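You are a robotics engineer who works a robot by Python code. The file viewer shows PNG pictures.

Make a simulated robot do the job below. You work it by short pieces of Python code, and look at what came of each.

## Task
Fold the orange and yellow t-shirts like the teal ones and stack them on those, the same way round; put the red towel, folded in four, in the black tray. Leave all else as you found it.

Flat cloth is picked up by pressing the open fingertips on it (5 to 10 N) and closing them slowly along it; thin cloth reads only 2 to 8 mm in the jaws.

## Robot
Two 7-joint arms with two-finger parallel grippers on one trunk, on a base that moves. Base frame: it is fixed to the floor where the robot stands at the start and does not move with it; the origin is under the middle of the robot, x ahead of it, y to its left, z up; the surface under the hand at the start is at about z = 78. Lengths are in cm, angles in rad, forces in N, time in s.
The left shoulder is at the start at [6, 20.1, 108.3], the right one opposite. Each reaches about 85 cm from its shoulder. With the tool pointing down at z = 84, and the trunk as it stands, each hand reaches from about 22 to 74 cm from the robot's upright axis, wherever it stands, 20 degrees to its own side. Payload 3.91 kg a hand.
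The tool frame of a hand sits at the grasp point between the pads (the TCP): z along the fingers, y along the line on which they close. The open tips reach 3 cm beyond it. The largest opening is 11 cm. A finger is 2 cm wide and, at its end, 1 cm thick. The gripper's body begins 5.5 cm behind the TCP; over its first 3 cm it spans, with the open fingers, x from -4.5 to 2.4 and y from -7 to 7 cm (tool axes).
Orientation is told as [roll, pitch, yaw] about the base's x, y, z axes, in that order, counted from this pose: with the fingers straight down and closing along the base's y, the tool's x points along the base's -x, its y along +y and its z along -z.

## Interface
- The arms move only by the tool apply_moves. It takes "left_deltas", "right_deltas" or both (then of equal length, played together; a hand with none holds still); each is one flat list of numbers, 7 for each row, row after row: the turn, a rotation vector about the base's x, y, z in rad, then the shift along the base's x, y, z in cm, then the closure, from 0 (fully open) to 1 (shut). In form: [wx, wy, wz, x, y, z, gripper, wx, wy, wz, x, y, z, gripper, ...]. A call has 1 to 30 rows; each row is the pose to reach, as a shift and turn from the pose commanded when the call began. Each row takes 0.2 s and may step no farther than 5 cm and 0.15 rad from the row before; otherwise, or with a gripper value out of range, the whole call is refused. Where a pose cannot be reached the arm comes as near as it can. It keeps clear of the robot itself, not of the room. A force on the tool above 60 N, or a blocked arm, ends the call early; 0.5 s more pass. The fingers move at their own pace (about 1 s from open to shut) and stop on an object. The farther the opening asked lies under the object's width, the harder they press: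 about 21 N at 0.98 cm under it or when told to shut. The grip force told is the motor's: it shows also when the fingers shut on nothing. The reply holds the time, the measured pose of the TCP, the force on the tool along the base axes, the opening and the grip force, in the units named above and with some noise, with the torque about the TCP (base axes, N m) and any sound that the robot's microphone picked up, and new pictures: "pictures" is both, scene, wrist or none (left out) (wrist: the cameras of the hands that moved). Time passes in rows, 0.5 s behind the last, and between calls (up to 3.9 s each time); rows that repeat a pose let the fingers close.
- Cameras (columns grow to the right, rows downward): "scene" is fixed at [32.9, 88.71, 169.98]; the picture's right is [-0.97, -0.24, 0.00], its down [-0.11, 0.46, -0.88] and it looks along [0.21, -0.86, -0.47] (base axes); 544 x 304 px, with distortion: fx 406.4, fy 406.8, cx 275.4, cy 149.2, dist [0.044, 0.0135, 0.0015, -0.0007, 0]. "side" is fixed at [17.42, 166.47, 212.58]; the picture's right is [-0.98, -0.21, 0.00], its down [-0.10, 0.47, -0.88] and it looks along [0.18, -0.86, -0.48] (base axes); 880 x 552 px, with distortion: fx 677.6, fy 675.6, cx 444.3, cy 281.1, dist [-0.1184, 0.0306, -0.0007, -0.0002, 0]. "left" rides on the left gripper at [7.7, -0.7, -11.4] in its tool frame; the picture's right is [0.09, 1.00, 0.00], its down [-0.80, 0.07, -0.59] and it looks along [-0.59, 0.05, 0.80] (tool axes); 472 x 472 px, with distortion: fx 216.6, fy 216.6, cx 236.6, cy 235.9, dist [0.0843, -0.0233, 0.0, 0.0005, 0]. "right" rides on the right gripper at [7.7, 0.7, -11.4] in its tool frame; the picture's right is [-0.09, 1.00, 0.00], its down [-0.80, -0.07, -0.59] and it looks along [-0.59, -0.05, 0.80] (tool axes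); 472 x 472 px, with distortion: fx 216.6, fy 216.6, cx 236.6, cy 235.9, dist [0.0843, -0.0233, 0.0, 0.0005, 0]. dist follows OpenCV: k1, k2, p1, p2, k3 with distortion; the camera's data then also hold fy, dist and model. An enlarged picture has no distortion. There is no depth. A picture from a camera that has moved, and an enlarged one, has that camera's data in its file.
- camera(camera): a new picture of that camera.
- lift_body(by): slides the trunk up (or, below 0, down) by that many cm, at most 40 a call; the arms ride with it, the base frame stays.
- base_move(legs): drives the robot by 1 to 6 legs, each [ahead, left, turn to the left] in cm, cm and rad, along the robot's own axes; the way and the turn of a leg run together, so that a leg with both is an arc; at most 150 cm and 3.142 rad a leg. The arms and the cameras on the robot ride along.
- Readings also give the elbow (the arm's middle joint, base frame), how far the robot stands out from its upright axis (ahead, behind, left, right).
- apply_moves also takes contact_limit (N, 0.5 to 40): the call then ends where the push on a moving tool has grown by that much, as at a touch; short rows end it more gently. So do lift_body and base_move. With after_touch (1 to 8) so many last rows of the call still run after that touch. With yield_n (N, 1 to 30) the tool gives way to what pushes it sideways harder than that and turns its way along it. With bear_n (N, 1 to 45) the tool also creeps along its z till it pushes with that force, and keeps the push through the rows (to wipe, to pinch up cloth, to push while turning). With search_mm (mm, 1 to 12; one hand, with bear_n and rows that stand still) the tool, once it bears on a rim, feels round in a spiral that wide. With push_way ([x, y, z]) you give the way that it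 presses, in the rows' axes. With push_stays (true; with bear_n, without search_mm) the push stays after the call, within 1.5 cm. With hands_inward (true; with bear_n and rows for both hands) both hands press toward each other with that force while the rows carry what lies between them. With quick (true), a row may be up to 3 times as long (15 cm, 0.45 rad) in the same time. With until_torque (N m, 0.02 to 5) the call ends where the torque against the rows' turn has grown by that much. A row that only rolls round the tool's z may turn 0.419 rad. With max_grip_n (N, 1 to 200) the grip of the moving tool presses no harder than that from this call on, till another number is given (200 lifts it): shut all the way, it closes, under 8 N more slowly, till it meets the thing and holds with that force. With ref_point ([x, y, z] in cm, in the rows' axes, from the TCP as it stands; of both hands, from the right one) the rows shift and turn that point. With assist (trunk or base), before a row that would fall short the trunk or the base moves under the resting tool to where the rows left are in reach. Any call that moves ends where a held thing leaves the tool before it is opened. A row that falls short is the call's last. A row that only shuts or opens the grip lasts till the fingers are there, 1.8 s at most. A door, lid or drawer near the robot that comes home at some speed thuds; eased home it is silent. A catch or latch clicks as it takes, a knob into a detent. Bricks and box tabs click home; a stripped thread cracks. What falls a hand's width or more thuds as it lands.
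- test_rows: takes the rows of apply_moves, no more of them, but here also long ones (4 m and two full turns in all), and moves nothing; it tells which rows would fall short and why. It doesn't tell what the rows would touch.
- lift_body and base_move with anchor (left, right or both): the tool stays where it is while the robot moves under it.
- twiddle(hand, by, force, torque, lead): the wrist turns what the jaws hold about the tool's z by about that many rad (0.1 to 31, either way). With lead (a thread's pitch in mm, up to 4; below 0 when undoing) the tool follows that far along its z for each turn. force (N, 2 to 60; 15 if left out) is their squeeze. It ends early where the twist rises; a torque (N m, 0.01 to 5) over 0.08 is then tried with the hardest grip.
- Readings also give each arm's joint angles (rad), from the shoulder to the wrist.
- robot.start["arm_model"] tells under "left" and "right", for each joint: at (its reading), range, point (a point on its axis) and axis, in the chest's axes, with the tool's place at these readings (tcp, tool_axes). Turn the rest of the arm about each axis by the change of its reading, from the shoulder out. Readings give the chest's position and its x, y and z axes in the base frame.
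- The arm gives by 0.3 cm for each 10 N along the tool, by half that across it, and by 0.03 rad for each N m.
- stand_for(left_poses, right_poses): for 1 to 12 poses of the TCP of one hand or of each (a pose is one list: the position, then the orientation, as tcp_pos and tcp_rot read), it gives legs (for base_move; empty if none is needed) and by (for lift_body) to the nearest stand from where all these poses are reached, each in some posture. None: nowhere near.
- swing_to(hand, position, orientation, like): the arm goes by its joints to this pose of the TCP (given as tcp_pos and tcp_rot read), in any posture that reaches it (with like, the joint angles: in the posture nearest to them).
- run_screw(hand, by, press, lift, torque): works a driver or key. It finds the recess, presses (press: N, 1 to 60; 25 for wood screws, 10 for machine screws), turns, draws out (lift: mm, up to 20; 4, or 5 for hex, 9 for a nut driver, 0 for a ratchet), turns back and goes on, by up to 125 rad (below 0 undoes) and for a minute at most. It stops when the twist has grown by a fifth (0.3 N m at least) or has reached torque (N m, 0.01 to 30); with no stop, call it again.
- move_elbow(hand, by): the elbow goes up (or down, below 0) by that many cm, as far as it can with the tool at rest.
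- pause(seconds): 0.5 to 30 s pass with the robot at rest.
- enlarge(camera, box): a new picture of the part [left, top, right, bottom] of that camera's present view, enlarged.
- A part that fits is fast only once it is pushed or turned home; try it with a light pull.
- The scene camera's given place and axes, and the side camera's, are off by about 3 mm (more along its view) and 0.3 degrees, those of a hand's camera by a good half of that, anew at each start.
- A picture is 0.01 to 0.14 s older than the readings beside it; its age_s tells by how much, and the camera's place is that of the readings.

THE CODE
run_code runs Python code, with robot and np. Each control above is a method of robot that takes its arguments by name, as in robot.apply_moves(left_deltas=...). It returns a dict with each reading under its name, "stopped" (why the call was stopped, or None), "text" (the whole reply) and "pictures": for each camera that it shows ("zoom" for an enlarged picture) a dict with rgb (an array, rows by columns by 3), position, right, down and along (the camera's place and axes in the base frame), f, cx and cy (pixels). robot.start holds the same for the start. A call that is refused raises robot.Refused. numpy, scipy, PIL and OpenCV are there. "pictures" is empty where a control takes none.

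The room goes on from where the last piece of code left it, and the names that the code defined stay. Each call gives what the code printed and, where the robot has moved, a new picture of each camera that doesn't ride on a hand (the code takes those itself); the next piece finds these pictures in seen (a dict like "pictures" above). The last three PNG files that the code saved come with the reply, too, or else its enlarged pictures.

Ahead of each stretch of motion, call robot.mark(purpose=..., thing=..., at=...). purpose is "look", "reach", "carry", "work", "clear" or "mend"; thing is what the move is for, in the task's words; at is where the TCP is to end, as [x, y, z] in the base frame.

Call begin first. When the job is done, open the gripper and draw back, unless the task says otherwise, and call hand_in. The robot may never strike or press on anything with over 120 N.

Request:
begin()

```text
The code runs in /workdir/runs/start0.
t: 0.0
left_tcp_pos: [36.99, 7.48, 129.86]
left_tcp_rot: [0.0, 0.002, 0.0]
left_contact_force: [0.0, 0.0, 0.0]
left_torque: [0.0, 0.0, 0.0]
left_gripper_width: 11.01
left_grasp_force: 0.1
left_joint angles: [-0.731, 0.283, -0.035, 1.197, -0.269, 1.88, 0.642]
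left_elbow: [13.0, 25.3, 140.9]
right_tcp_pos: [38.51, -22.45, 132.67]
right_tcp_rot: [0.002, 0.002, 0.0]
right_contact_force: [0.0, 0.0, 0.0]
right_torque: [0.0, 0.0, 0.0]
right_gripper_width: 11.01
right_grasp_force: 0.0
right_joint angles: [-0.26, 0.159, 0.164, 1.1, -0.379, 2.005, 0.283]
right_elbow: [11.2, -30.3, 140.1]
trunk travel left (down, up): [-52.7, 6.3]
robot x, y, heading: [0.12, -0.25, -0.001]
stands out: [43.0, 29.0, 33.0, 38.0]
chest position: [0.15, -0.04, 108.25]
chest axes: [[1.0, 0.0, -0.0013], [0.0, 1.0, 0.0003], [0.0013, -0.0003, 1.0]]
at 0 s; pictures: scene, side
```

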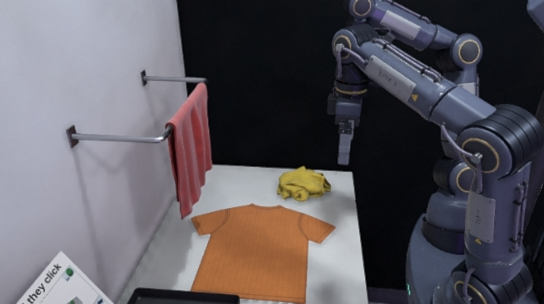

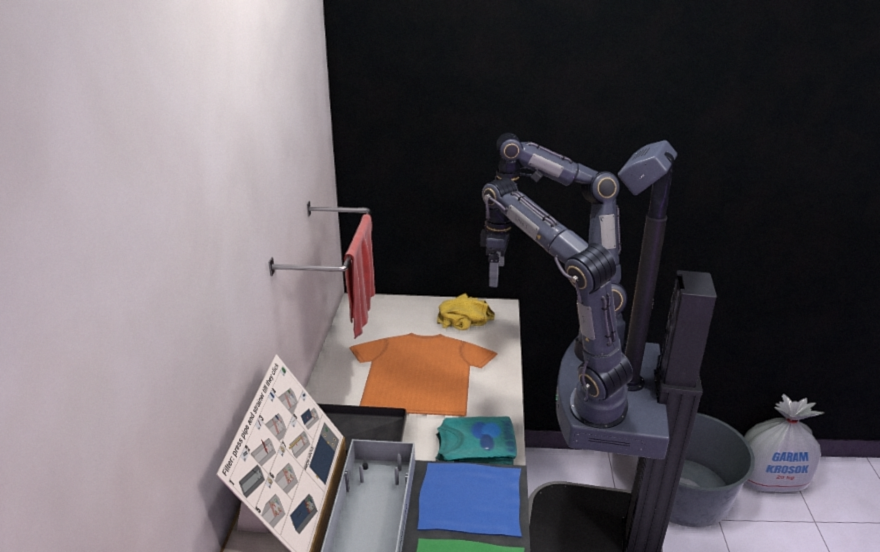

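```python
import numpy as np, cv2
from PIL import Image
print(robot.start.keys())
print({k:(v if k!='rgb' else v.shape) for k,v in robot.start['pictures']['side'].items()})
def save(p,name,s=1):
    im=Image.fromarray(p['rgb'] if isinstance(p,dict) else p)
    if s!=1: im=im.resize((int(im.width*s),int(im.height*s)),Image.LANCZOS)
    im.save(name)
z=robot.enlarge(camera='side',box=[280,270,560,550]); print(z['text'])
Z1=z['pictures']['zoom']; save(Z1,'z1.png')
l=robot.camera(camera='left'); L0=l['pictures']['left']; save(L0,'l.png',2)
r=robot.camera(camera='right'); R0=r['pictures']['right']; save(R0,'r.png',2)
print({k:(v if k!='rgb' else v.shape) for k,v in Z1.items()})
print({k:(v if k!='rgb' else v.shape) for k,v in L0.items()})
print(robot.start['arm_model'])
```

```text
dict_keys(['stopped', 'text', 't', 'left_tcp_pos', 'left_tcp_rot', 'left_contact_force', 'left_torque', 'left_gripper_width', 'left_grasp_force', 'left_joint angles', 'left_elbow', 'right_tcp_pos', 'right_tcp_rot', 'right_contact_force', 'right_torque', 'right_gripper_width', 'right_grasp_force', 'right_joint angles', 'right_elbow', 'trunk travel left (down, up)', 'robot x, y, heading', 'stands out', 'chest position', 'chest axes', 'pictures', 'arm_model'])
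{'position': array([ 17.42, 166.47, 212.58]), 'right': array([-0.9777, -0.2101,  0.    ]), 'down': array([-0.1011,  0.4706, -0.8765]), 'along': array([ 0.1841, -0.857 , -0.4813]), 'f': 677.6, 'cx': 444.3, 'cy': 281.1, 'fy': 675.6, 'dist': array([-0.1184,  0.0306, -0.0007, -0.0002,  0.    ]), 'model': 'radial', 'age_s': 0.044, 'rgb': (552, 880, 3)}
1.90 times; it has an f, cx and cy of its own
{'position': array([ 17.42, 166.47, 212.58]), 'right': array([-0.9777, -0.2101,  0.    ]), 'down': array([-0.1011,  0.4706, -0.8765]), 'along': array([ 0.1841, -0.857 , -0.4813]), 'f': 1289.5, 'cx': 487.7, 'cy': 21.2, 'age_s': 0.044, 'rgb': (548, 880, 3)}
{'position': array([ 29.25,   6.77, 141.19]), 'right': array([-0.0883,  0.9961,  0.0012]), 'down': array([0.8024, 0.0705, 0.5927]), 'along': array([ 0.5902,  0.0532, -0.8055]), 'f': 216.6, 'cx': 236.6, 'cy': 235.9, 'fy': 216.6, 'dist': array([ 0.0843, -0.0233,  0.    ,  0.0005,  0.    ]), 'model': 'radial', 'age_s': 0.017, 'rgb': (472, 472, 3)}
{'left': {'at': [-0.73182, 0.28362, -0.03543, 1.19695, -0.26896, 1.88042, 0.64246], 'range': [[-2.25147, 2.25147], [-1.46608, 2.05949], [-2.56563, 2.56563], [0.03491, 2.6529], [-2.86234, 2.86234], [-2.00713, 2.00713], [-3.00197, 3.00197]], 'point': [[5.87, 14.65, -15.09], [5.85, 20.18, 0.02], [7.95, 21.74, 9.82], [12.85, 25.38, 32.68], [20.46, 19.68, 35.73], [36.63, 7.58, 42.22], [36.63, 7.57, 35.22]], 'axis': [[-0.0013, 0.3432, 0.9393], [0.6686, 0.6988, -0.2544], [-0.2068, -0.1539, -0.9662], [0.6428, 0.7231, -0.2528], [-0.7622, 0.5706, -0.3058], [0.5993, 0.8005, 0.0002], [-0.001, 0.0005, 1.0]], 'slides': [False, False, False, False, False, False, False], 'tcp': [36.65, 7.56, 21.72], 'tool_axes': [[-1.0, 0.0001, -0.001], [0.0001, 1.0, -0.0005], [0.001, -0.0005, -1.0]]}, 'right': {'at': [-0.25936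, 0.15865, 0.16389, 1.09938, -0.37943, 2.00591, 0.28274], 'range': [[-2.25147, 2.25147], [-1.46608, 2.05949], [-2.56563, 2.56563], [0.03491, 2.6529], [-2.86234, 2.86234], [-2.00713, 2.00713], [-3.00197, 3.00197]], 'point': [[5.87, -14.59, -15.08], [5.85, -20.1, 0.04], [7.39, -23.15, 9.59], [10.98, -30.25, 31.87], [19.67, -27.73, 36.09], [38.13, -22.38, 45.06], [38.14, -22.37, 38.06]], 'axis': [[0.0013, 0.3426, -0.9395], [-0.2569, 0.9081, 0.3308], [0.1515, -0.3002, 0.9418], [-0.4092, 0.8483, 0.3362], [0.8705, 0.2524, 0.4227], [-0.2787, 0.9604, 0.0006], [0.0011, 0.001, -1.0]], 'slides': [False, False, False, False, False, False, False], 'tcp': [38.16, -22.36, 24.56], 'tool_axes': [[-1.0, 0.0003, -0.0011], [0.0003, 1.0, 0.001], [0.0011, 0.001, -1.0]]}}
at 0 s; pictures: z1.png, l.png, r.png
```

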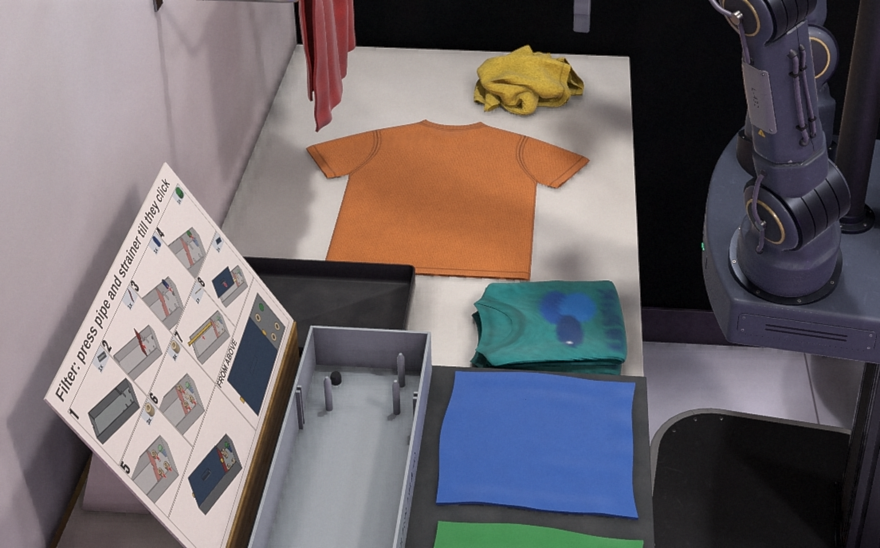

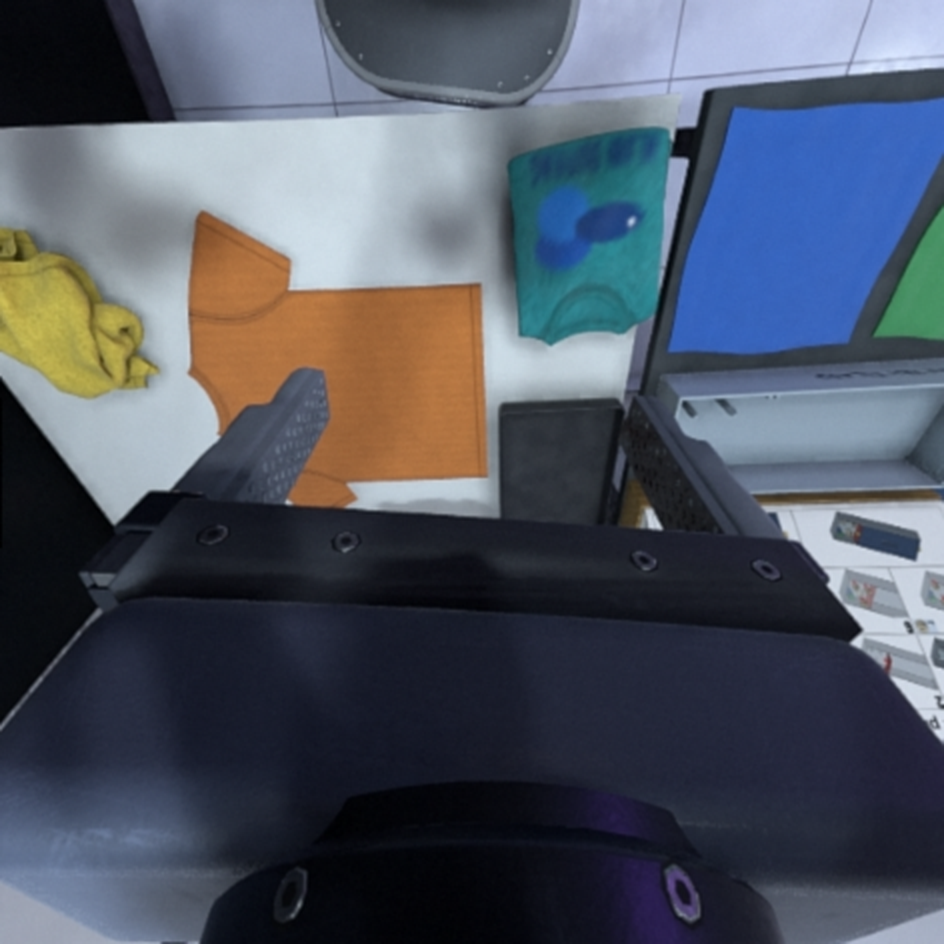

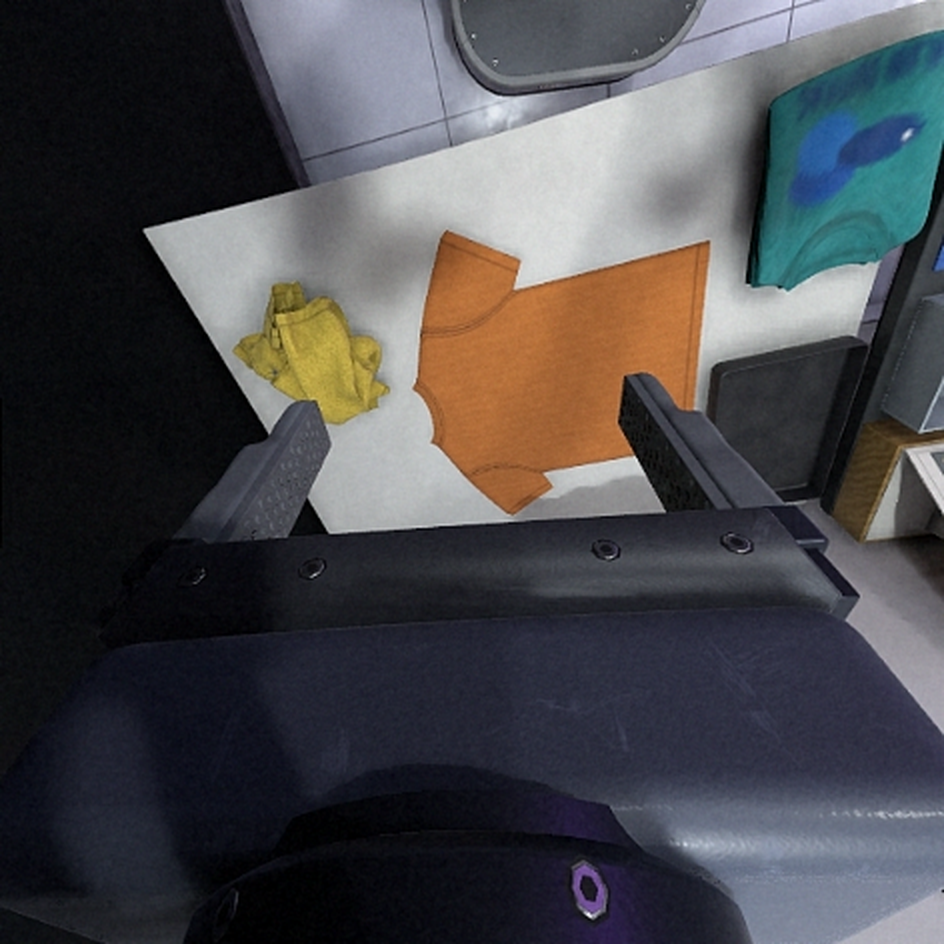

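```python
def proj(p,P):
    P=np.asarray(P,float); d=P-p['position']
    x=d@p['right']; y=d@p['down']; z=d@p['along']
    x=x/z; y=y/z
    if p.get('dist') is not None:
        k1,k2,p1,p2,k3=p['dist']; r2=x*x+y*y
        rad=1+k1*r2+k2*r2**2+k3*r2**3
        x,y=x*rad+2*p1*x*y+p2*(r2+2*x*x), y*rad+p1*(r2+2*y*y)+2*p2*x*y
        bad=(r2>3.2)|(z<=0)
    else: bad=z<=0
    u=p['f']*x+p['cx']; v=p.get('fy',p['f'])*y+p['cy']
    return np.stack([np.where(bad,-1e4,u),np.where(bad,-1e4,v)],-1)
def ray(p,u,v):
    K=np.array([[p['f'],0,p['cx']],[0,p.get('fy',p['f']),p['cy']],[0,0,1]])
    if p.get('dist') is not None:
        x,y=cv2.undistortPointsIter(np.array([[[u,v]]],float),K,np.array(p['dist']),None,None,(3,100,1e-9))[0,0]
    else: x=(u-p['cx'])/p['f']; y=(v-p['cy'])/p['f']
    d=x*p['right']+y*p['down']+p['along']; return d/np.linalg.norm(d)
def onz(p,u,v,z=78):
    d=ray(p,u,v); return p['position']+d*(z-p['position'][2])/d[2]
def tri(*obs):
    A=np.zeros((3,3)); b=np.zeros(3)
    for p,u,v in obs:
        d=ray(p,u,v); M=np.eye(3)-np.outer(d,d); A+=M; b+=M@p['position']
    X=np.linalg.solve(A,b)
    return X,[float(np.linalg.norm(np.cross(X-p['position'],ray(p,u,v)))) for p,u,v in obs]
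def top(p,xr=(20,100),yr=(-70,50),z=78,s=8,grid=10,name=None):
    # picture: up = +x, left = +y
    xs=np.arange(xr[1],xr[0],-1/s); ys=np.arange(yr[1],yr[0],-1/s)
    X,Y=np.meshgrid(xs,ys,indexing='ij')
    uv=proj(p,np.stack([X,Y,np.full_like(X,z)],-1)).astype(np.float32)
    im=cv2.remap(p['rgb'],uv[...,0],uv[...,1],cv2.INTER_CUBIC)
    if grid:
        ov=im.copy()
        for x in range(int(np.ceil(xr[0]/grid))*grid,int(xr[1])+1,grid):
            r=int(round((xr[1]-x)*s)); cv2.line(ov,(0,r),(im.shape[1],r),(0,255,255),1)
        for y in range(int(np.ceil(yr[0]/grid))*grid,int(yr[1])+1,grid):
            c=int(round((yr[1]-y)*s)); cv2.line(ov,(c,0),(c,im.shape[0]),(0,255,255),1)
        im=cv2.addWeighted(im,0.65,ov,0.35,0)
        for x in range(int(np.ceil(xr[0]/grid))*grid,int(xr[1])+1,grid):
            r=int(round((xr[1]-x)*s)); cv2.putText(im,str(x),(2,r-2),0,0.45,(255,0,255),1,cv2.LINE_AA)
        for y in range(int(np.ceil(yr[0]/grid))*grid,int(yr[1])+1,grid):
            c=int(round((yr[1]-y)*s)); cv2.putText(im,str(y),(c+2,12),0,0.45,(255,0,255),1,cv2.LINE_AA)
    if name: save(im,name)
    return im
top(L0,name='tl.png',xr=(15,105),yr=(-80,55)); top(R0,name='tr.png',xr=(15,105),yr=(-80,55)); top(Z1,name='tz.png',xr=(15,105),yr=(-80,55))
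```

```text
at 0 s; pictures: tl.png, tr.png, tz.png
```

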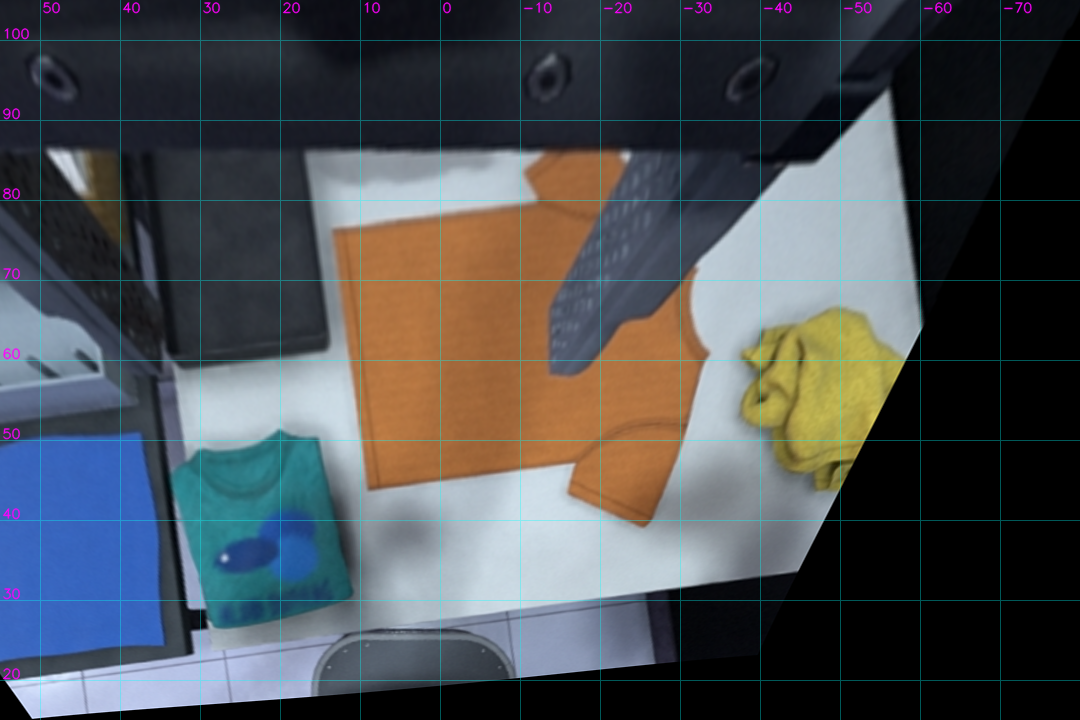

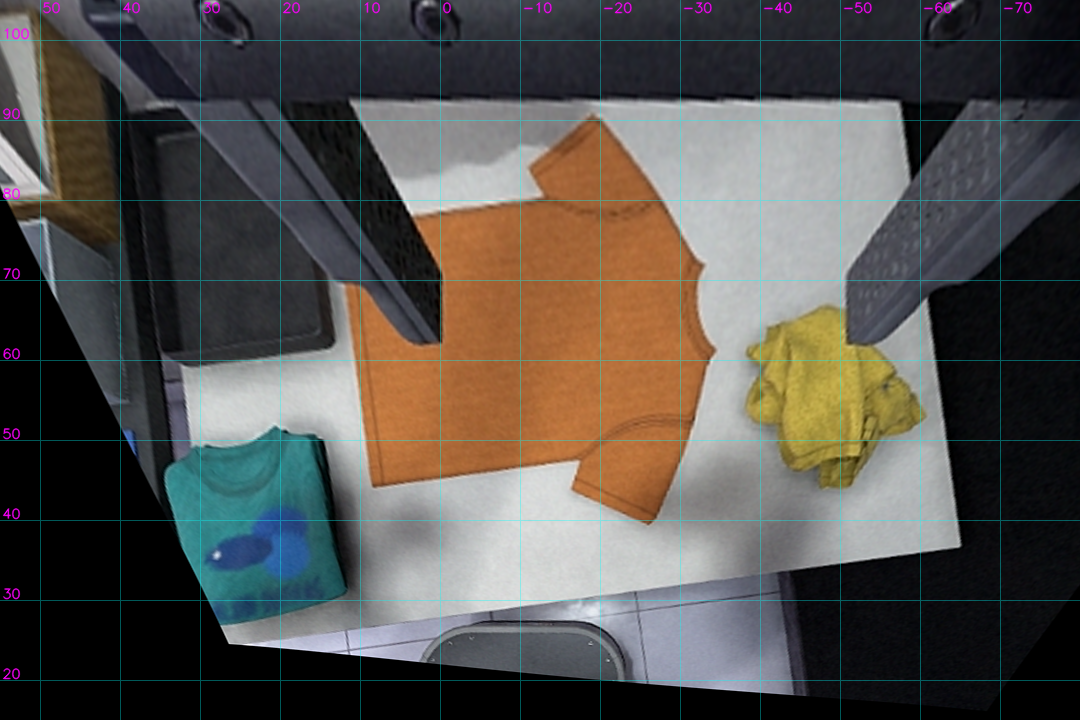

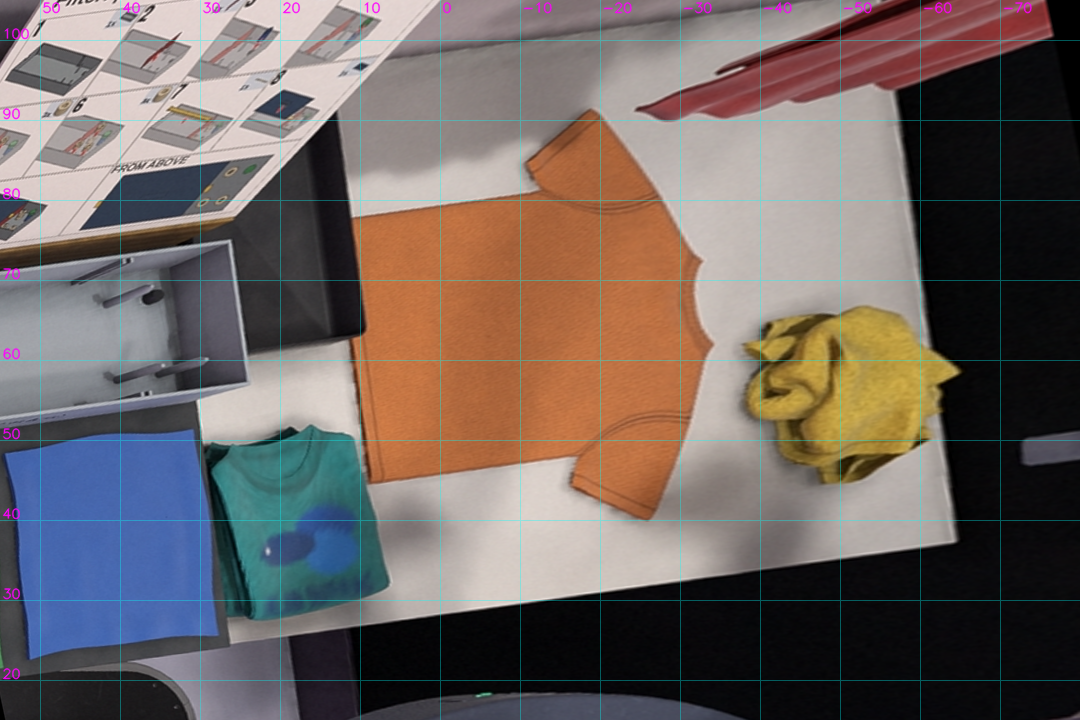

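```python
a=robot.enlarge(camera='side',box=[420,400,530,475])['pictures']['zoom']; save(a,'a.png'); ZT=a
b=robot.enlarge(camera='left',box=[240,50,350,185])['pictures']['zoom']; save(b,'b.png'); LT=b
c=robot.enlarge(camera='right',box=[360,5,472,160])['pictures']['zoom']; save(c,'c.png'); RT=c
```

```text
at 0 s; pictures: a.png, b.png, c.png
```

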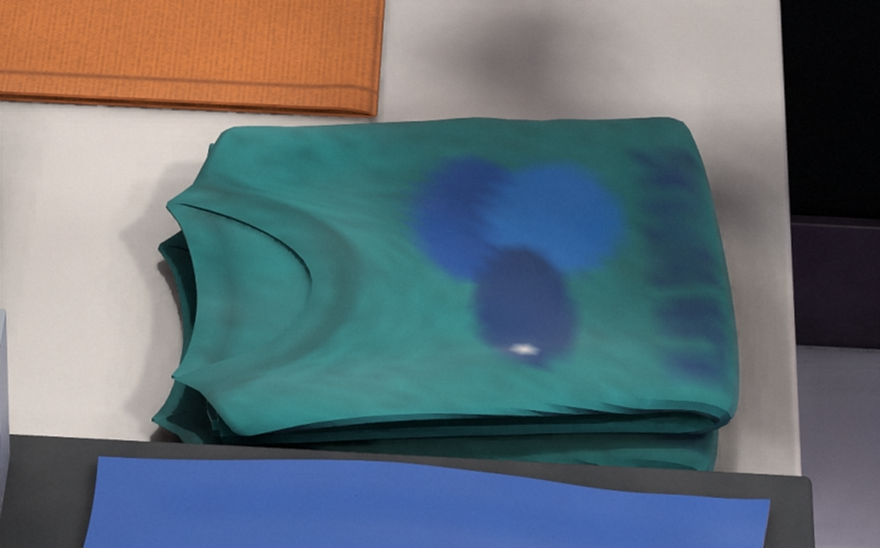

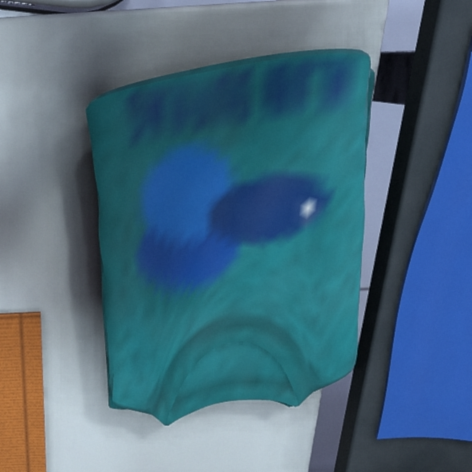

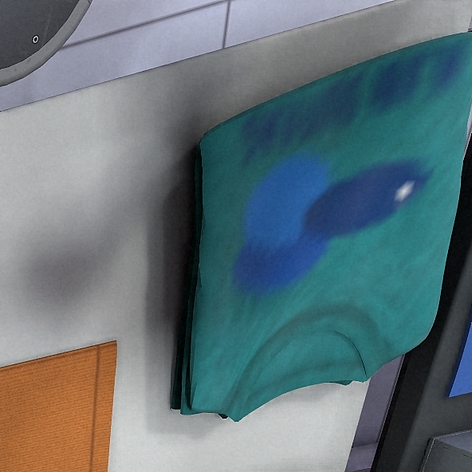

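```python
a=robot.enlarge(camera='side',box=[260,190,420,350])['pictures']['zoom']; save(a,'a.png'); ZW=a
b=robot.enlarge(camera='scene',box=[60,60,260,230])['pictures']['zoom']; save(b,'b.png'); SW=b
c=robot.enlarge(camera='right',box=[105,130,205,220])['pictures']['zoom']; save(c,'c.png'); RY=c
```

```text
at 0 s; pictures: a.png, b.png, c.png
```

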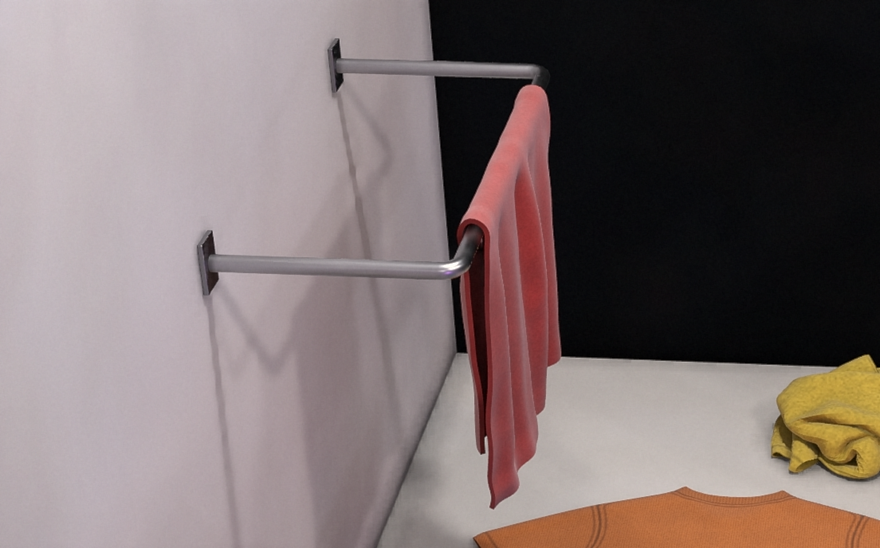

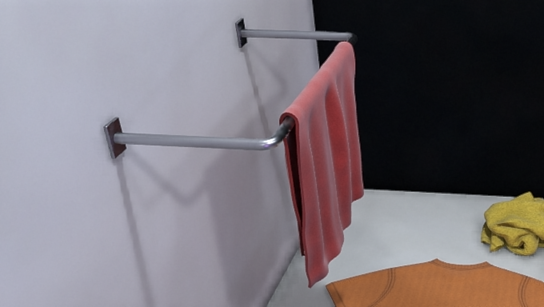

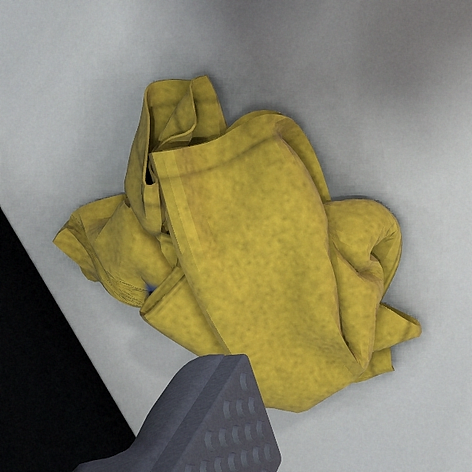

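```python
np.set_printoptions(precision=2,suppress=True,linewidth=160)
print('white dot',tri((ZT,523,349),(LT,309,208),(RT,404,191)))
print('collar R',tri((ZT,167,205),(LT,166,425),(RT,236,421)))
print('collar L',tri((ZT,172,377),(LT,292,406),(RT,366,381)))
print('corner',tri((ZT,683,122),(LT,88,106),(RT,201,142)))
print('hem corner',tri((Z1,529,278),(L0,481/2,284/2),(R0,709/2,241/2)))
print('sleeve corner',tri((Z1,590,160),(L0,202/2,211/2),(R0,446/2,231/2)))
print('table corner',tri((Z1,629,56),(R0,143/2,229/2)))
print('mount near',tri((ZW,211,263),(SW,118,138)))
print('mount far',tri((ZW,338,65),(SW,243,33)))
print('towel corner',tri((ZW,492,508),(SW,309,288)))
print('towel corner',tri((ZW,561,364),(SW,363,196)))
print('towel top',tri((ZW,473,226),(SW,288,118)))
print('towel top',tri((ZW,533,86),(SW,345,42)))
print('far table edge',onz(ZW,457,353),onz(ZW,378,545))
for n,(u,v) in dict(a=(202,211),b=(290,260),c=(481,284),d=(487,477),e=(190,373)).items(): print(n,onz(L0,u/2,v/2,78.3))
```

```text
white dot (array([35.35, 25.68, 81.59]), [0.2656358055087164, 0.46226406634523315, 0.30234394920478963])
collar R (array([50.95, 19.38, 80.53]), [0.28814351607375893, 0.4439918012627382, 0.25007371216682994])
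collar L (array([48.59, 28.94, 80.57]), [0.24660275710433732, 0.32287589766330227, 0.0919449130379792])
corner (array([31.14, 10.53, 81.15]), [0.16991280571246456, 0.4387186438635307, 0.3223914553315049])
hem corner (array([44.28,  8.83, 78.04]), [0.37624989354883165, 0.51852287745203, 0.29638407214640206])
sleeve corner (array([ 39.57, -25.81,  77.86]), [0.27605519914509513, 0.43394130560976013, 0.20151936816029425])
table corner (array([ 37.  , -65.04,  77.79]), [0.2319839758553779, 0.23198397585540242])
mount near (array([ 96.  ,  19.8 , 129.26]), [0.06103993809465986, 0.06103993809466047])
mount far (array([101.32, -19.8 , 129.55]), [0.18356421532757639, 0.18356421532759487])
towel corner (array([ 77.46,  11.18, 103.03]), [0.061086890172333756, 0.06108689017237229])
towel corner (array([ 79.94, -16.18, 101.96]), [0.3280596577482788, 0.3280596577482416])
towel top (array([ 77.49,  10.59, 129.92]), [0.0417057516811271, 0.0417057516811654])
towel top (array([ 80.71, -15.63, 131.02]), [0.21610662403818337, 0.21610662403817293])
far table edge [105.96 -54.93  78.  ] [100.51 -15.41  78.  ]
a [ 39.2  -25.22  78.3 ]
b [ 43.44 -15.77  78.3 ]
c [43.85  9.19 78.3 ]
d [76.28 13.53 78.3 ]
e [ 60.72 -33.04  78.3 ]
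at 0 s; pictures: none, as the robot has not moved
```

```python
from scipy.spatial.transform import Rotation as Ro, Slerp
from scipy.interpolate import CubicSpline, PchipInterpolator
PHI=0.135
EA=np.array([np.cos(PHI),np.sin(PHI),0]); EB=np.array([-np.sin(PHI),np.cos(PHI),0]); EZ=np.array([0,0,1.])
def W(a,b,z): return a*EA+b*EB+z*EZ
def AB(P): P=np.asarray(P,float); return np.stack([P@EA,P@EB,P[...,2]],-1)
def topw(p,ar=(20,100),br=(-75,40),z=78.2,s=8,grid=10,name=None,pts=()):
    xs=np.arange(ar[1],ar[0],-1/s); ys=np.arange(br[1],br[0],-1/s)
    A,B=np.meshgrid(xs,ys,indexing='ij')
    P=A[...,None]*EA+B[...,None]*EB+z*EZ
    uv=proj(p,P).astype(np.float32)
    im=cv2.remap(p['rgb'],uv[...,0],uv[...,1],cv2.INTER_CUBIC)
    if grid:
        ov=im.copy()
        for x in range(int(np.ceil(ar[0]/grid))*grid,int(ar[1])+1,grid):
            r=int(round((ar[1]-x)*s)); cv2.line(ov,(0,r),(im.shape[1],r),(0,255,255),1)
        for y in range(int(np.ceil(br[0]/grid))*grid,int(br[1])+1,grid):
            c=int(round((br[1]-y)*s)); cv2.line(ov,(c,0),(c,im.shape[0]),(0,255,255),1)
        im=cv2.addWeighted(im,0.7,ov,0.3,0)
        for x in range(int(np.ceil(ar[0]/grid))*grid,int(ar[1])+1,grid):
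            r=int(round((ar[1]-x)*s)); cv2.putText(im,str(x),(2,r-2),0,0.45,(255,0,255),1,cv2.LINE_AA)
        for y in range(int(np.ceil(br[0]/grid))*grid,int(br[1])+1,grid):
            c=int(round((br[1]-y)*s)); cv2.putText(im,str(y),(c+2,12),0,0.45,(255,0,255),1,cv2.LINE_AA)
    for q in pts: cv2.drawMarker(im,(int((br[1]-q[1])*s),int((ar[1]-q[0])*s)),(255,0,0),cv2.MARKER_CROSS,10,1)
    if name: save(im,name)
    return im
RO=robot.enlarge(camera='right',box=[170,80,380,290])['pictures']['zoom']
topw(RO,ar=(25,95),br=(-55,15),s=14,grid=5,name='a.png')
im1=topw(LT,ar=(22,60),br=(0,35),z=81.2,s=16,grid=5); im2=topw(ZT,ar=(22,60),br=(0,35),z=81.2,s=16,grid=5)
save(np.hstack([im1,im2]),'b.png')
c=robot.enlarge(camera='scene',box=[220,185,320,240])['pictures']['zoom']; save(c,'c.png')
```

```text
at 0 s; pictures: a.png, b.png, c.png
```

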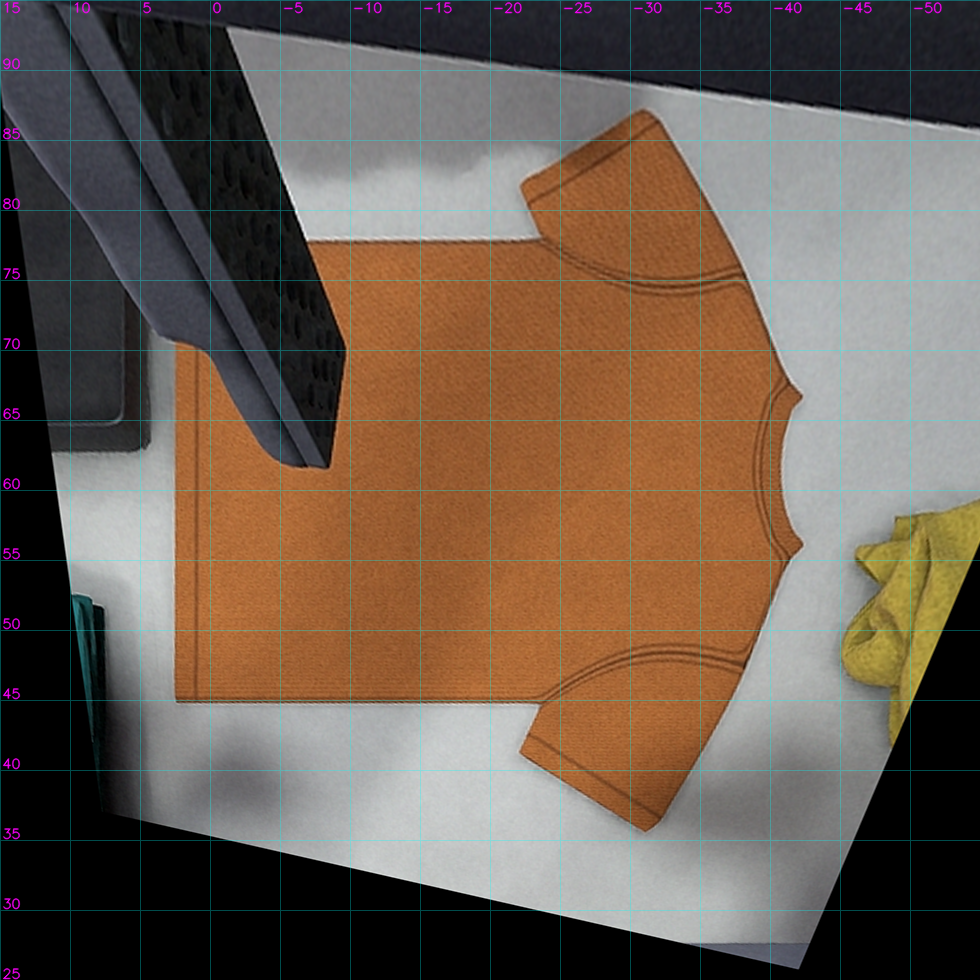

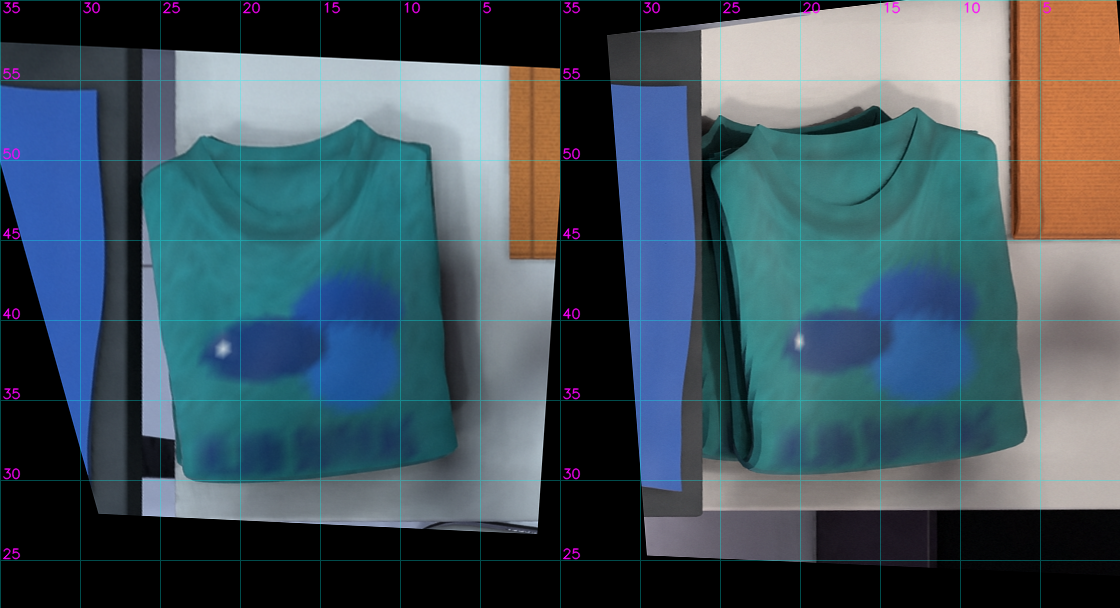

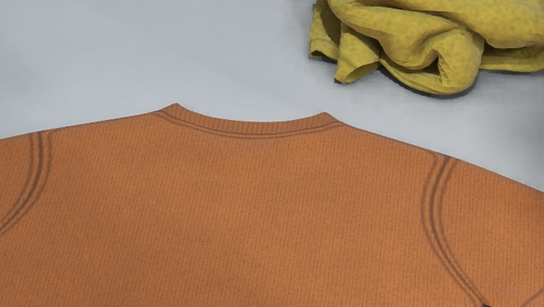

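```python
R00=np.diag([-1.,1,-1])
def Rrpy(r): return Ro.from_euler('xyz',r).as_matrix()@R00
def rpy(R): return Ro.from_matrix(R@R00.T).as_euler('xyz')
def RW(yaw=0,fwd=0,lft=0):
    # yaw (deg) in table frame; then fingers lean so they point toward +a by fwd deg and toward +b by lft deg
    Ry=Ro.from_rotvec(EZ*(PHI+np.radians(yaw))).as_matrix()
    T=Ro.from_rotvec(-EB*np.radians(fwd)+EA*np.radians(lft)).as_matrix()
    return T@Ry@R00
ST={'last':robot.start,'w':{'left':11.,'right':11.}}
def cur(h):
    r=ST['last']; return np.array(r[h+'_tcp_pos'],float),Rrpy(r[h+'_tcp_rot']),ST['w'][h]
def rep(r,full=False):
    ST['last']=r
    print('t=%.1f stopped=%s'%(r['t'],r['stopped']))
    for h in ('left','right'):
        print(' ',h,'ab',AB(r[h+'_tcp_pos']),'rot',np.array(r[h+'_tcp_rot']),'F',np.array(r[h+'_contact_force']),'w',r[h+'_gripper_width'],'gf',r[h+'_grasp_force'],'q',np.array(r[h+'_joint angles']),'el',np.array(r[h+'_elbow']))
    if full: print(r['text'])
    else:
        keys=('t:','left_','right_','trunk travel','robot x','stands out','chest ')
        for ln in r['text'].split('\n'):
            if ln.strip() and not ln.startswith(keys): print('  >',ln)
    return r
def dense(h,wps,N=400,start=None):
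    p0,Ra,w0=start or cur(h)
    P=[p0];Rs=[Ra];G=[w0]
    for wp in wps:
        p,R,w=wp
        P.append(P[-1] if p is None else np.asarray(p,float)); Rs.append(Rs[-1] if R is None else R); G.append(G[-1] if w is None else w)
    k=np.arange(len(P)); s=np.linspace(0,k[-1],N)
    Pd=PchipInterpolator(k,AB(np.array(P)))(s); Pd=Pd[:,:1]*EA+Pd[:,1:2]*EB+Pd[:,2:]*EZ
    Rd=Slerp(k,Ro.from_matrix(np.array(Rs)))(s); Gd=np.interp(s,k,G)
    return Pd,Rd,Gd,p0,Ra
def plan(left=None,right=None,v=4.0,wv=0.13,n=None,ease=2,gv=2.5):
    D={h:dense(h,w) for h,w in (('left',left),('right',right)) if w}
    cost=None
    for h,(P,R,G,_,_) in D.items():
        c=np.maximum.reduce([np.linalg.norm(np.diff(P,axis=0),axis=1)/v,(R[1:]*R[:-1].inv()).magnitude()/wv,np.abs(np.diff(G))/gv])
        cost=c if cost is None else np.maximum(cost,c)
    S=np.concatenate([[0],np.cumsum(cost+1e-9)]); T=S[-1]
    if n is None: n=int(np.ceil(T+ease))
    n=max(n,1)
    wts=np.array([min(1,(i+1)/(ease+1),(n-i)/(ease+1)) for i in range(n)]); tt=np.cumsum(wts)/wts.sum()*T
    idx=np.interp(tt,S,np.arange(len(S)))
    out={}
    for h,(P,R,G,p0,Ra) in D.items():
        kk=np.arange(len(P)); Pi=np.stack([np.interp(idx,kk,P[:,j]) for j in range(3)],1); Ri=Slerp(kk,R)(np.clip(idx,0,kk[-1])); Gi=np.interp(idx,kk,G)
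        out[h]=(Pi,Ri,Gi)
    return out
def rows(pl,i0=0,i1=None,base=None):
    kw={}
    for h,(P,R,G) in pl.items():
        p0,Ra,_=base[h] if base else cur(h)
        rv=(R[i0:i1]*Ro.from_matrix(Ra).inv()).as_rotvec()
        kw[h+'_deltas']=[float(x) for x in np.hstack([rv,P[i0:i1]-p0,np.clip(1-G[i0:i1,None]/11,0,1)]).ravel()]
    return kw
def test(left=None,right=None):
    pl=plan(left,right,v=4.5,wv=0.14,n=min(30,len(list(plan(left,right,v=4.5,wv=0.14).values())[0][0])))
    print(robot.test_rows(**rows(pl))['text'])
def go(left=None,right=None,v=4.0,wv=0.13,n=None,ease=2,gv=2.5,pictures=None,quiet=False,**kw):
    pl=plan(left,right,v,wv,n,ease,gv); N=len(list(pl.values())[0][0])
    nch=int(np.ceil(N/30)); cuts=[int(round(N*i/nch)) for i in range(nch+1)]
    base=None
    for c in range(nch):
        k=dict(kw)
        if pictures and c==nch-1: k['pictures']=pictures
        r=robot.apply_moves(**rows(pl,cuts[c],cuts[c+1],base),**k)
        ST['last']=r
        for h in pl: ST['w'][h]=float(pl[h][2][cuts[c+1]-1])
        base={h:(pl[h][0][cuts[c+1]-1],pl[h][1][cuts[c+1]-1].as_matrix(),0) for h in pl}
        if r['stopped']: break
    if not quiet or r['stopped']: print('rows',N); rep(r)
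    return r
def mark(purpose,thing,at): robot.mark(purpose=purpose,thing=thing,at=[float(x) for x in at])
for yl,yr in ((-90,90),(90,-90)):
    print(yl,yr)
    test(left=[(W(47,1,92),RW(yl),3.2),(W(47,1,81),None,None),(W(32,1,83),None,None),(W(42,1,83),RW(yl,-30),None)],
     right=[(W(38,-31,92),RW(yr),3.2),(W(38,-31,81),None,None),(W(23,-31,83),None,None),(W(37,-31,93),None,None),(W(52,-31,83),RW(yr,-30),None)])
```

```text
-90 90
every row is in reach
90 -90
every row is in reach
at 0 s; pictures: scene, side
```

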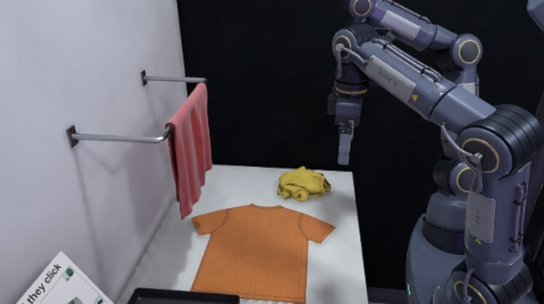

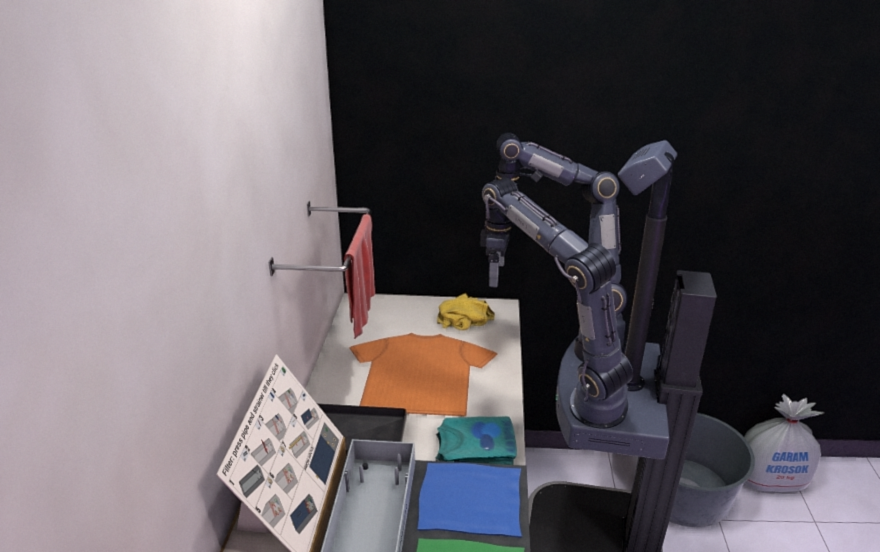

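```python
mark('reach','orange t-shirt',W(47.1,1,81))
r=go(left=[(W(46,1.3,96),RW(-90),3.4),(W(47.1,1.0,84.5),None,None)],right=[(W(38.5,-30.5,96),RW(90),4.0),(W(39,-31,84.5),None,None)],v=4.6,wv=0.14,pictures='wrist')
def hands(r=None,name='h.png',s=1.5):
    if r is None or len([k for k in r['pictures'] if k in('left','right')])<2:
        l=robot.camera(camera='left')['pictures']['left']; rr=robot.camera(camera='right')['pictures']['right']
    else: l=r['pictures']['left']; rr=r['pictures']['right']
    save(np.hstack([l['rgb'],rr['rgb']]),name,s); return l,rr
l,rr=hands(r)
save(np.hstack([topw(l,ar=(37,57),br=(-12,8),s=25,grid=2),topw(rr,ar=(29,49),br=(-41,-21),s=25,grid=2)]),'t.png')
```

```text
rows 17
t=4.5 stopped=None
  left ab [47.02  1.04 84.59] rot [-0.    0.   -1.43] F [0.  0.1 0. ] w 3.38 gf 0.1 q [-0.25  0.93  0.01  1.73 -0.58  0.67 -0.68] el [ 32.2  20.7 129.7]
  right ab [ 38.9  -30.96  84.58] rot [0.   0.   1.71] F [ 0.4 -0.5  0.2] w 3.9 gf 0.1 q [ 0.17  0.69  0.01  1.93 -0.69  0.57 -1.27] el [ 27.3 -32.5 131.5]
  > left joints allow a turn about the tool's z of: [2.618, -4.887]
  > right joints allow a turn about the tool's z of: [5.76, -2.094]
at 5 s; pictures: scene, side, h.png, t.png
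```

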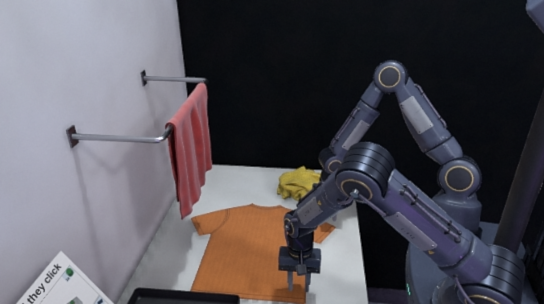

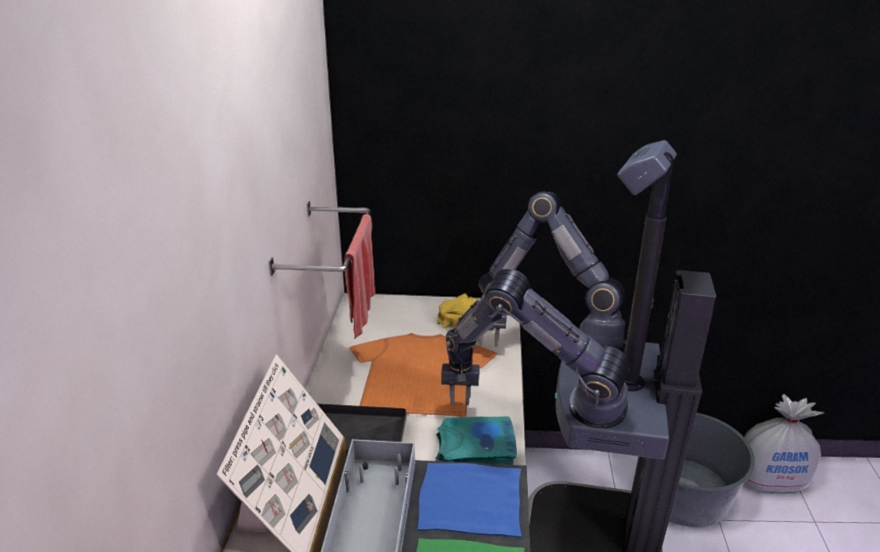

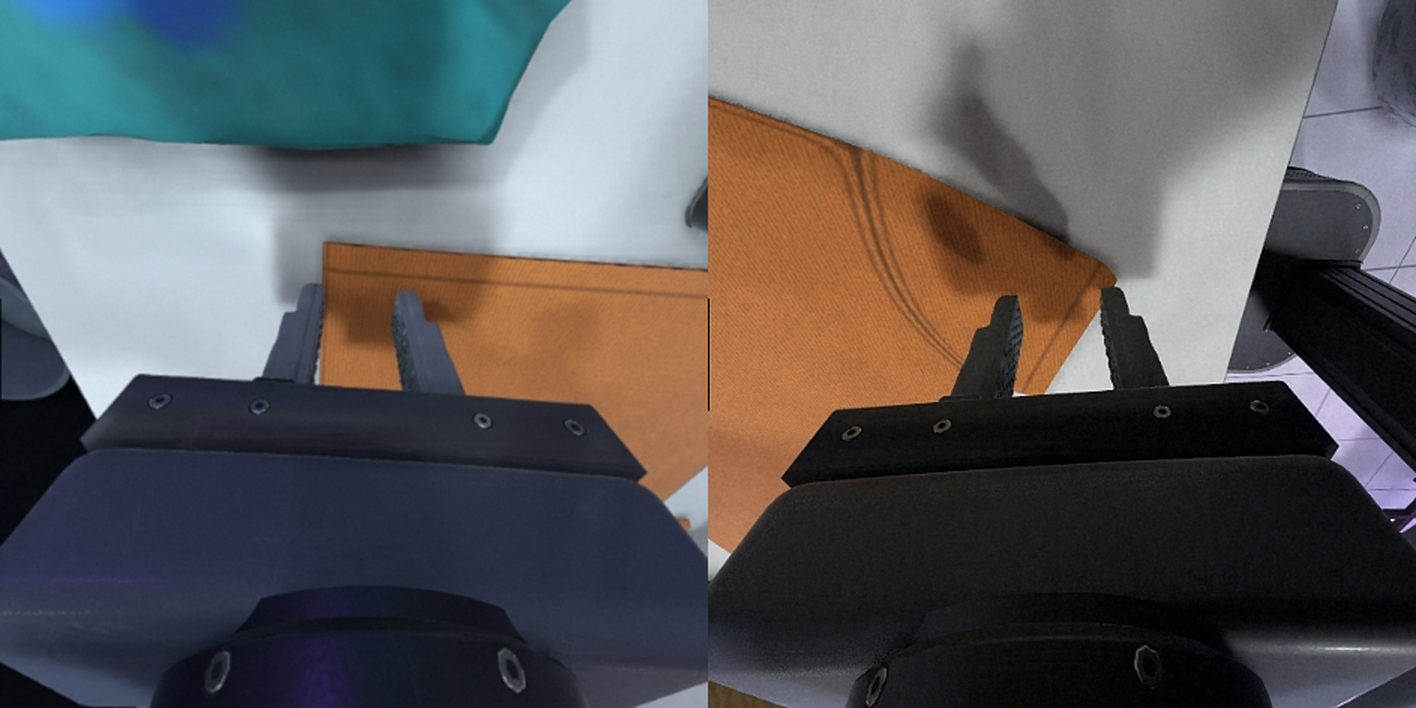

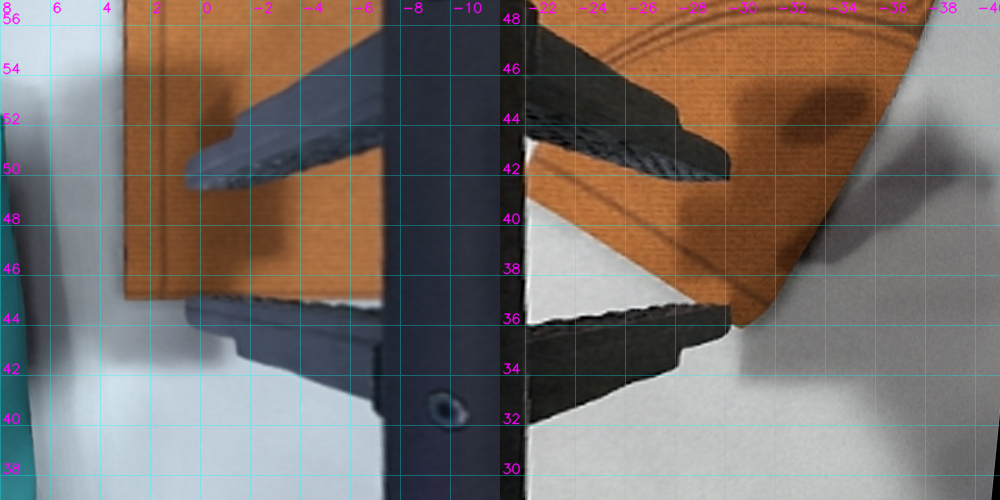

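```python
r=go(left=[(W(47.3,1.4,82),None,None),(W(47.3,1.4,80.6),None,None)],right=[(W(39.2,-30.6,82),None,None),(W(39.2,-30.6,80.6),None,None)],v=0.6,ease=0,contact_limit=3)
def pinch(hs,force=7,n=8,pre=2,post=2,shift=None,pictures='wrist',w1=0.):
    kw={}
    for h in hs:
        w0=ST['w'][h]; rws=[]
        sh=np.zeros(3) if not shift or h not in shift else np.asarray(shift[h],float)
        for i in range(pre): rws+= [0,0,0,0,0,0,1-w0/11]
        for i in range(1,n+1): rws+=[0,0,0,*(sh*i/n),1-(w0+(w1-w0)*i/n)/11]
        for i in range(post): rws+=[0,0,0,*sh,1-w1/11]
        kw[h+'_deltas']=[float(x) for x in rws]; ST['w'][h]=w1
    if pictures: kw['pictures']=pictures
    return rep(robot.apply_moves(bear_n=force,**kw))
r=pinch(['left','right'])
l,rr=hands(r)
```

```text
rows 7
t=6.8 stopped=stopped in row 7 (right hand): the force on the tool changed by as much as was asked; the commanded pose now lies on the row's line, as far along as the tool got
  left ab [47.27  1.39 81.26] rot [ 0.    0.   -1.43] F [-0.1  0.4  2.1] w 3.38 gf 0.1 q [-0.24  1.   -0.01  1.71 -0.61  0.6  -0.67] el [ 33.7  20.  127.6]
  right ab [ 39.18 -30.54  81.27] rot [0.   0.   1.71] F [ 0.3 -0.2  1.7] w 3.9 gf 0.2 q [ 0.15  0.79 -0.03  1.91 -0.74  0.49 -1.22] el [ 29.7 -31.8 129.4]
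  > left joints allow a turn about the tool's z of: [2.618, -4.887]
  > right joints allow a turn about the tool's z of: [5.76, -2.094]
  > stopped in row 7 (right hand): the force on the tool changed by as much as was asked; the commanded pose now lies on the row's line, as far along as the tool got
t=11.6 stopped=None
  left ab [47.35  1.36 81.22] rot [-0.   -0.   -1.44] F [-0.1  0.4  6.8] w 0.42 gf 20.9 q [-0.23  1.01 -0.01  1.7  -0.61  0.6  -0.67] el [ 33.8  20.1 127.5]
  right ab [ 39.21 -30.59  81.23] rot [ 0.   -0.01  1.71] F [ 0.6 -0.5  7. ] w 0.35 gf 21.7 q [ 0.16  0.79 -0.03  1.91 -0.73  0.49 -1.23] el [ 29.7 -32.  129.3]
  > left joints allow a turn about the tool's z of: [2.618, -4.887]
  > right joints allow a turn about the tool's z of: [5.76, -2.094]
at 12 s; pictures: scene, side, h.png
```

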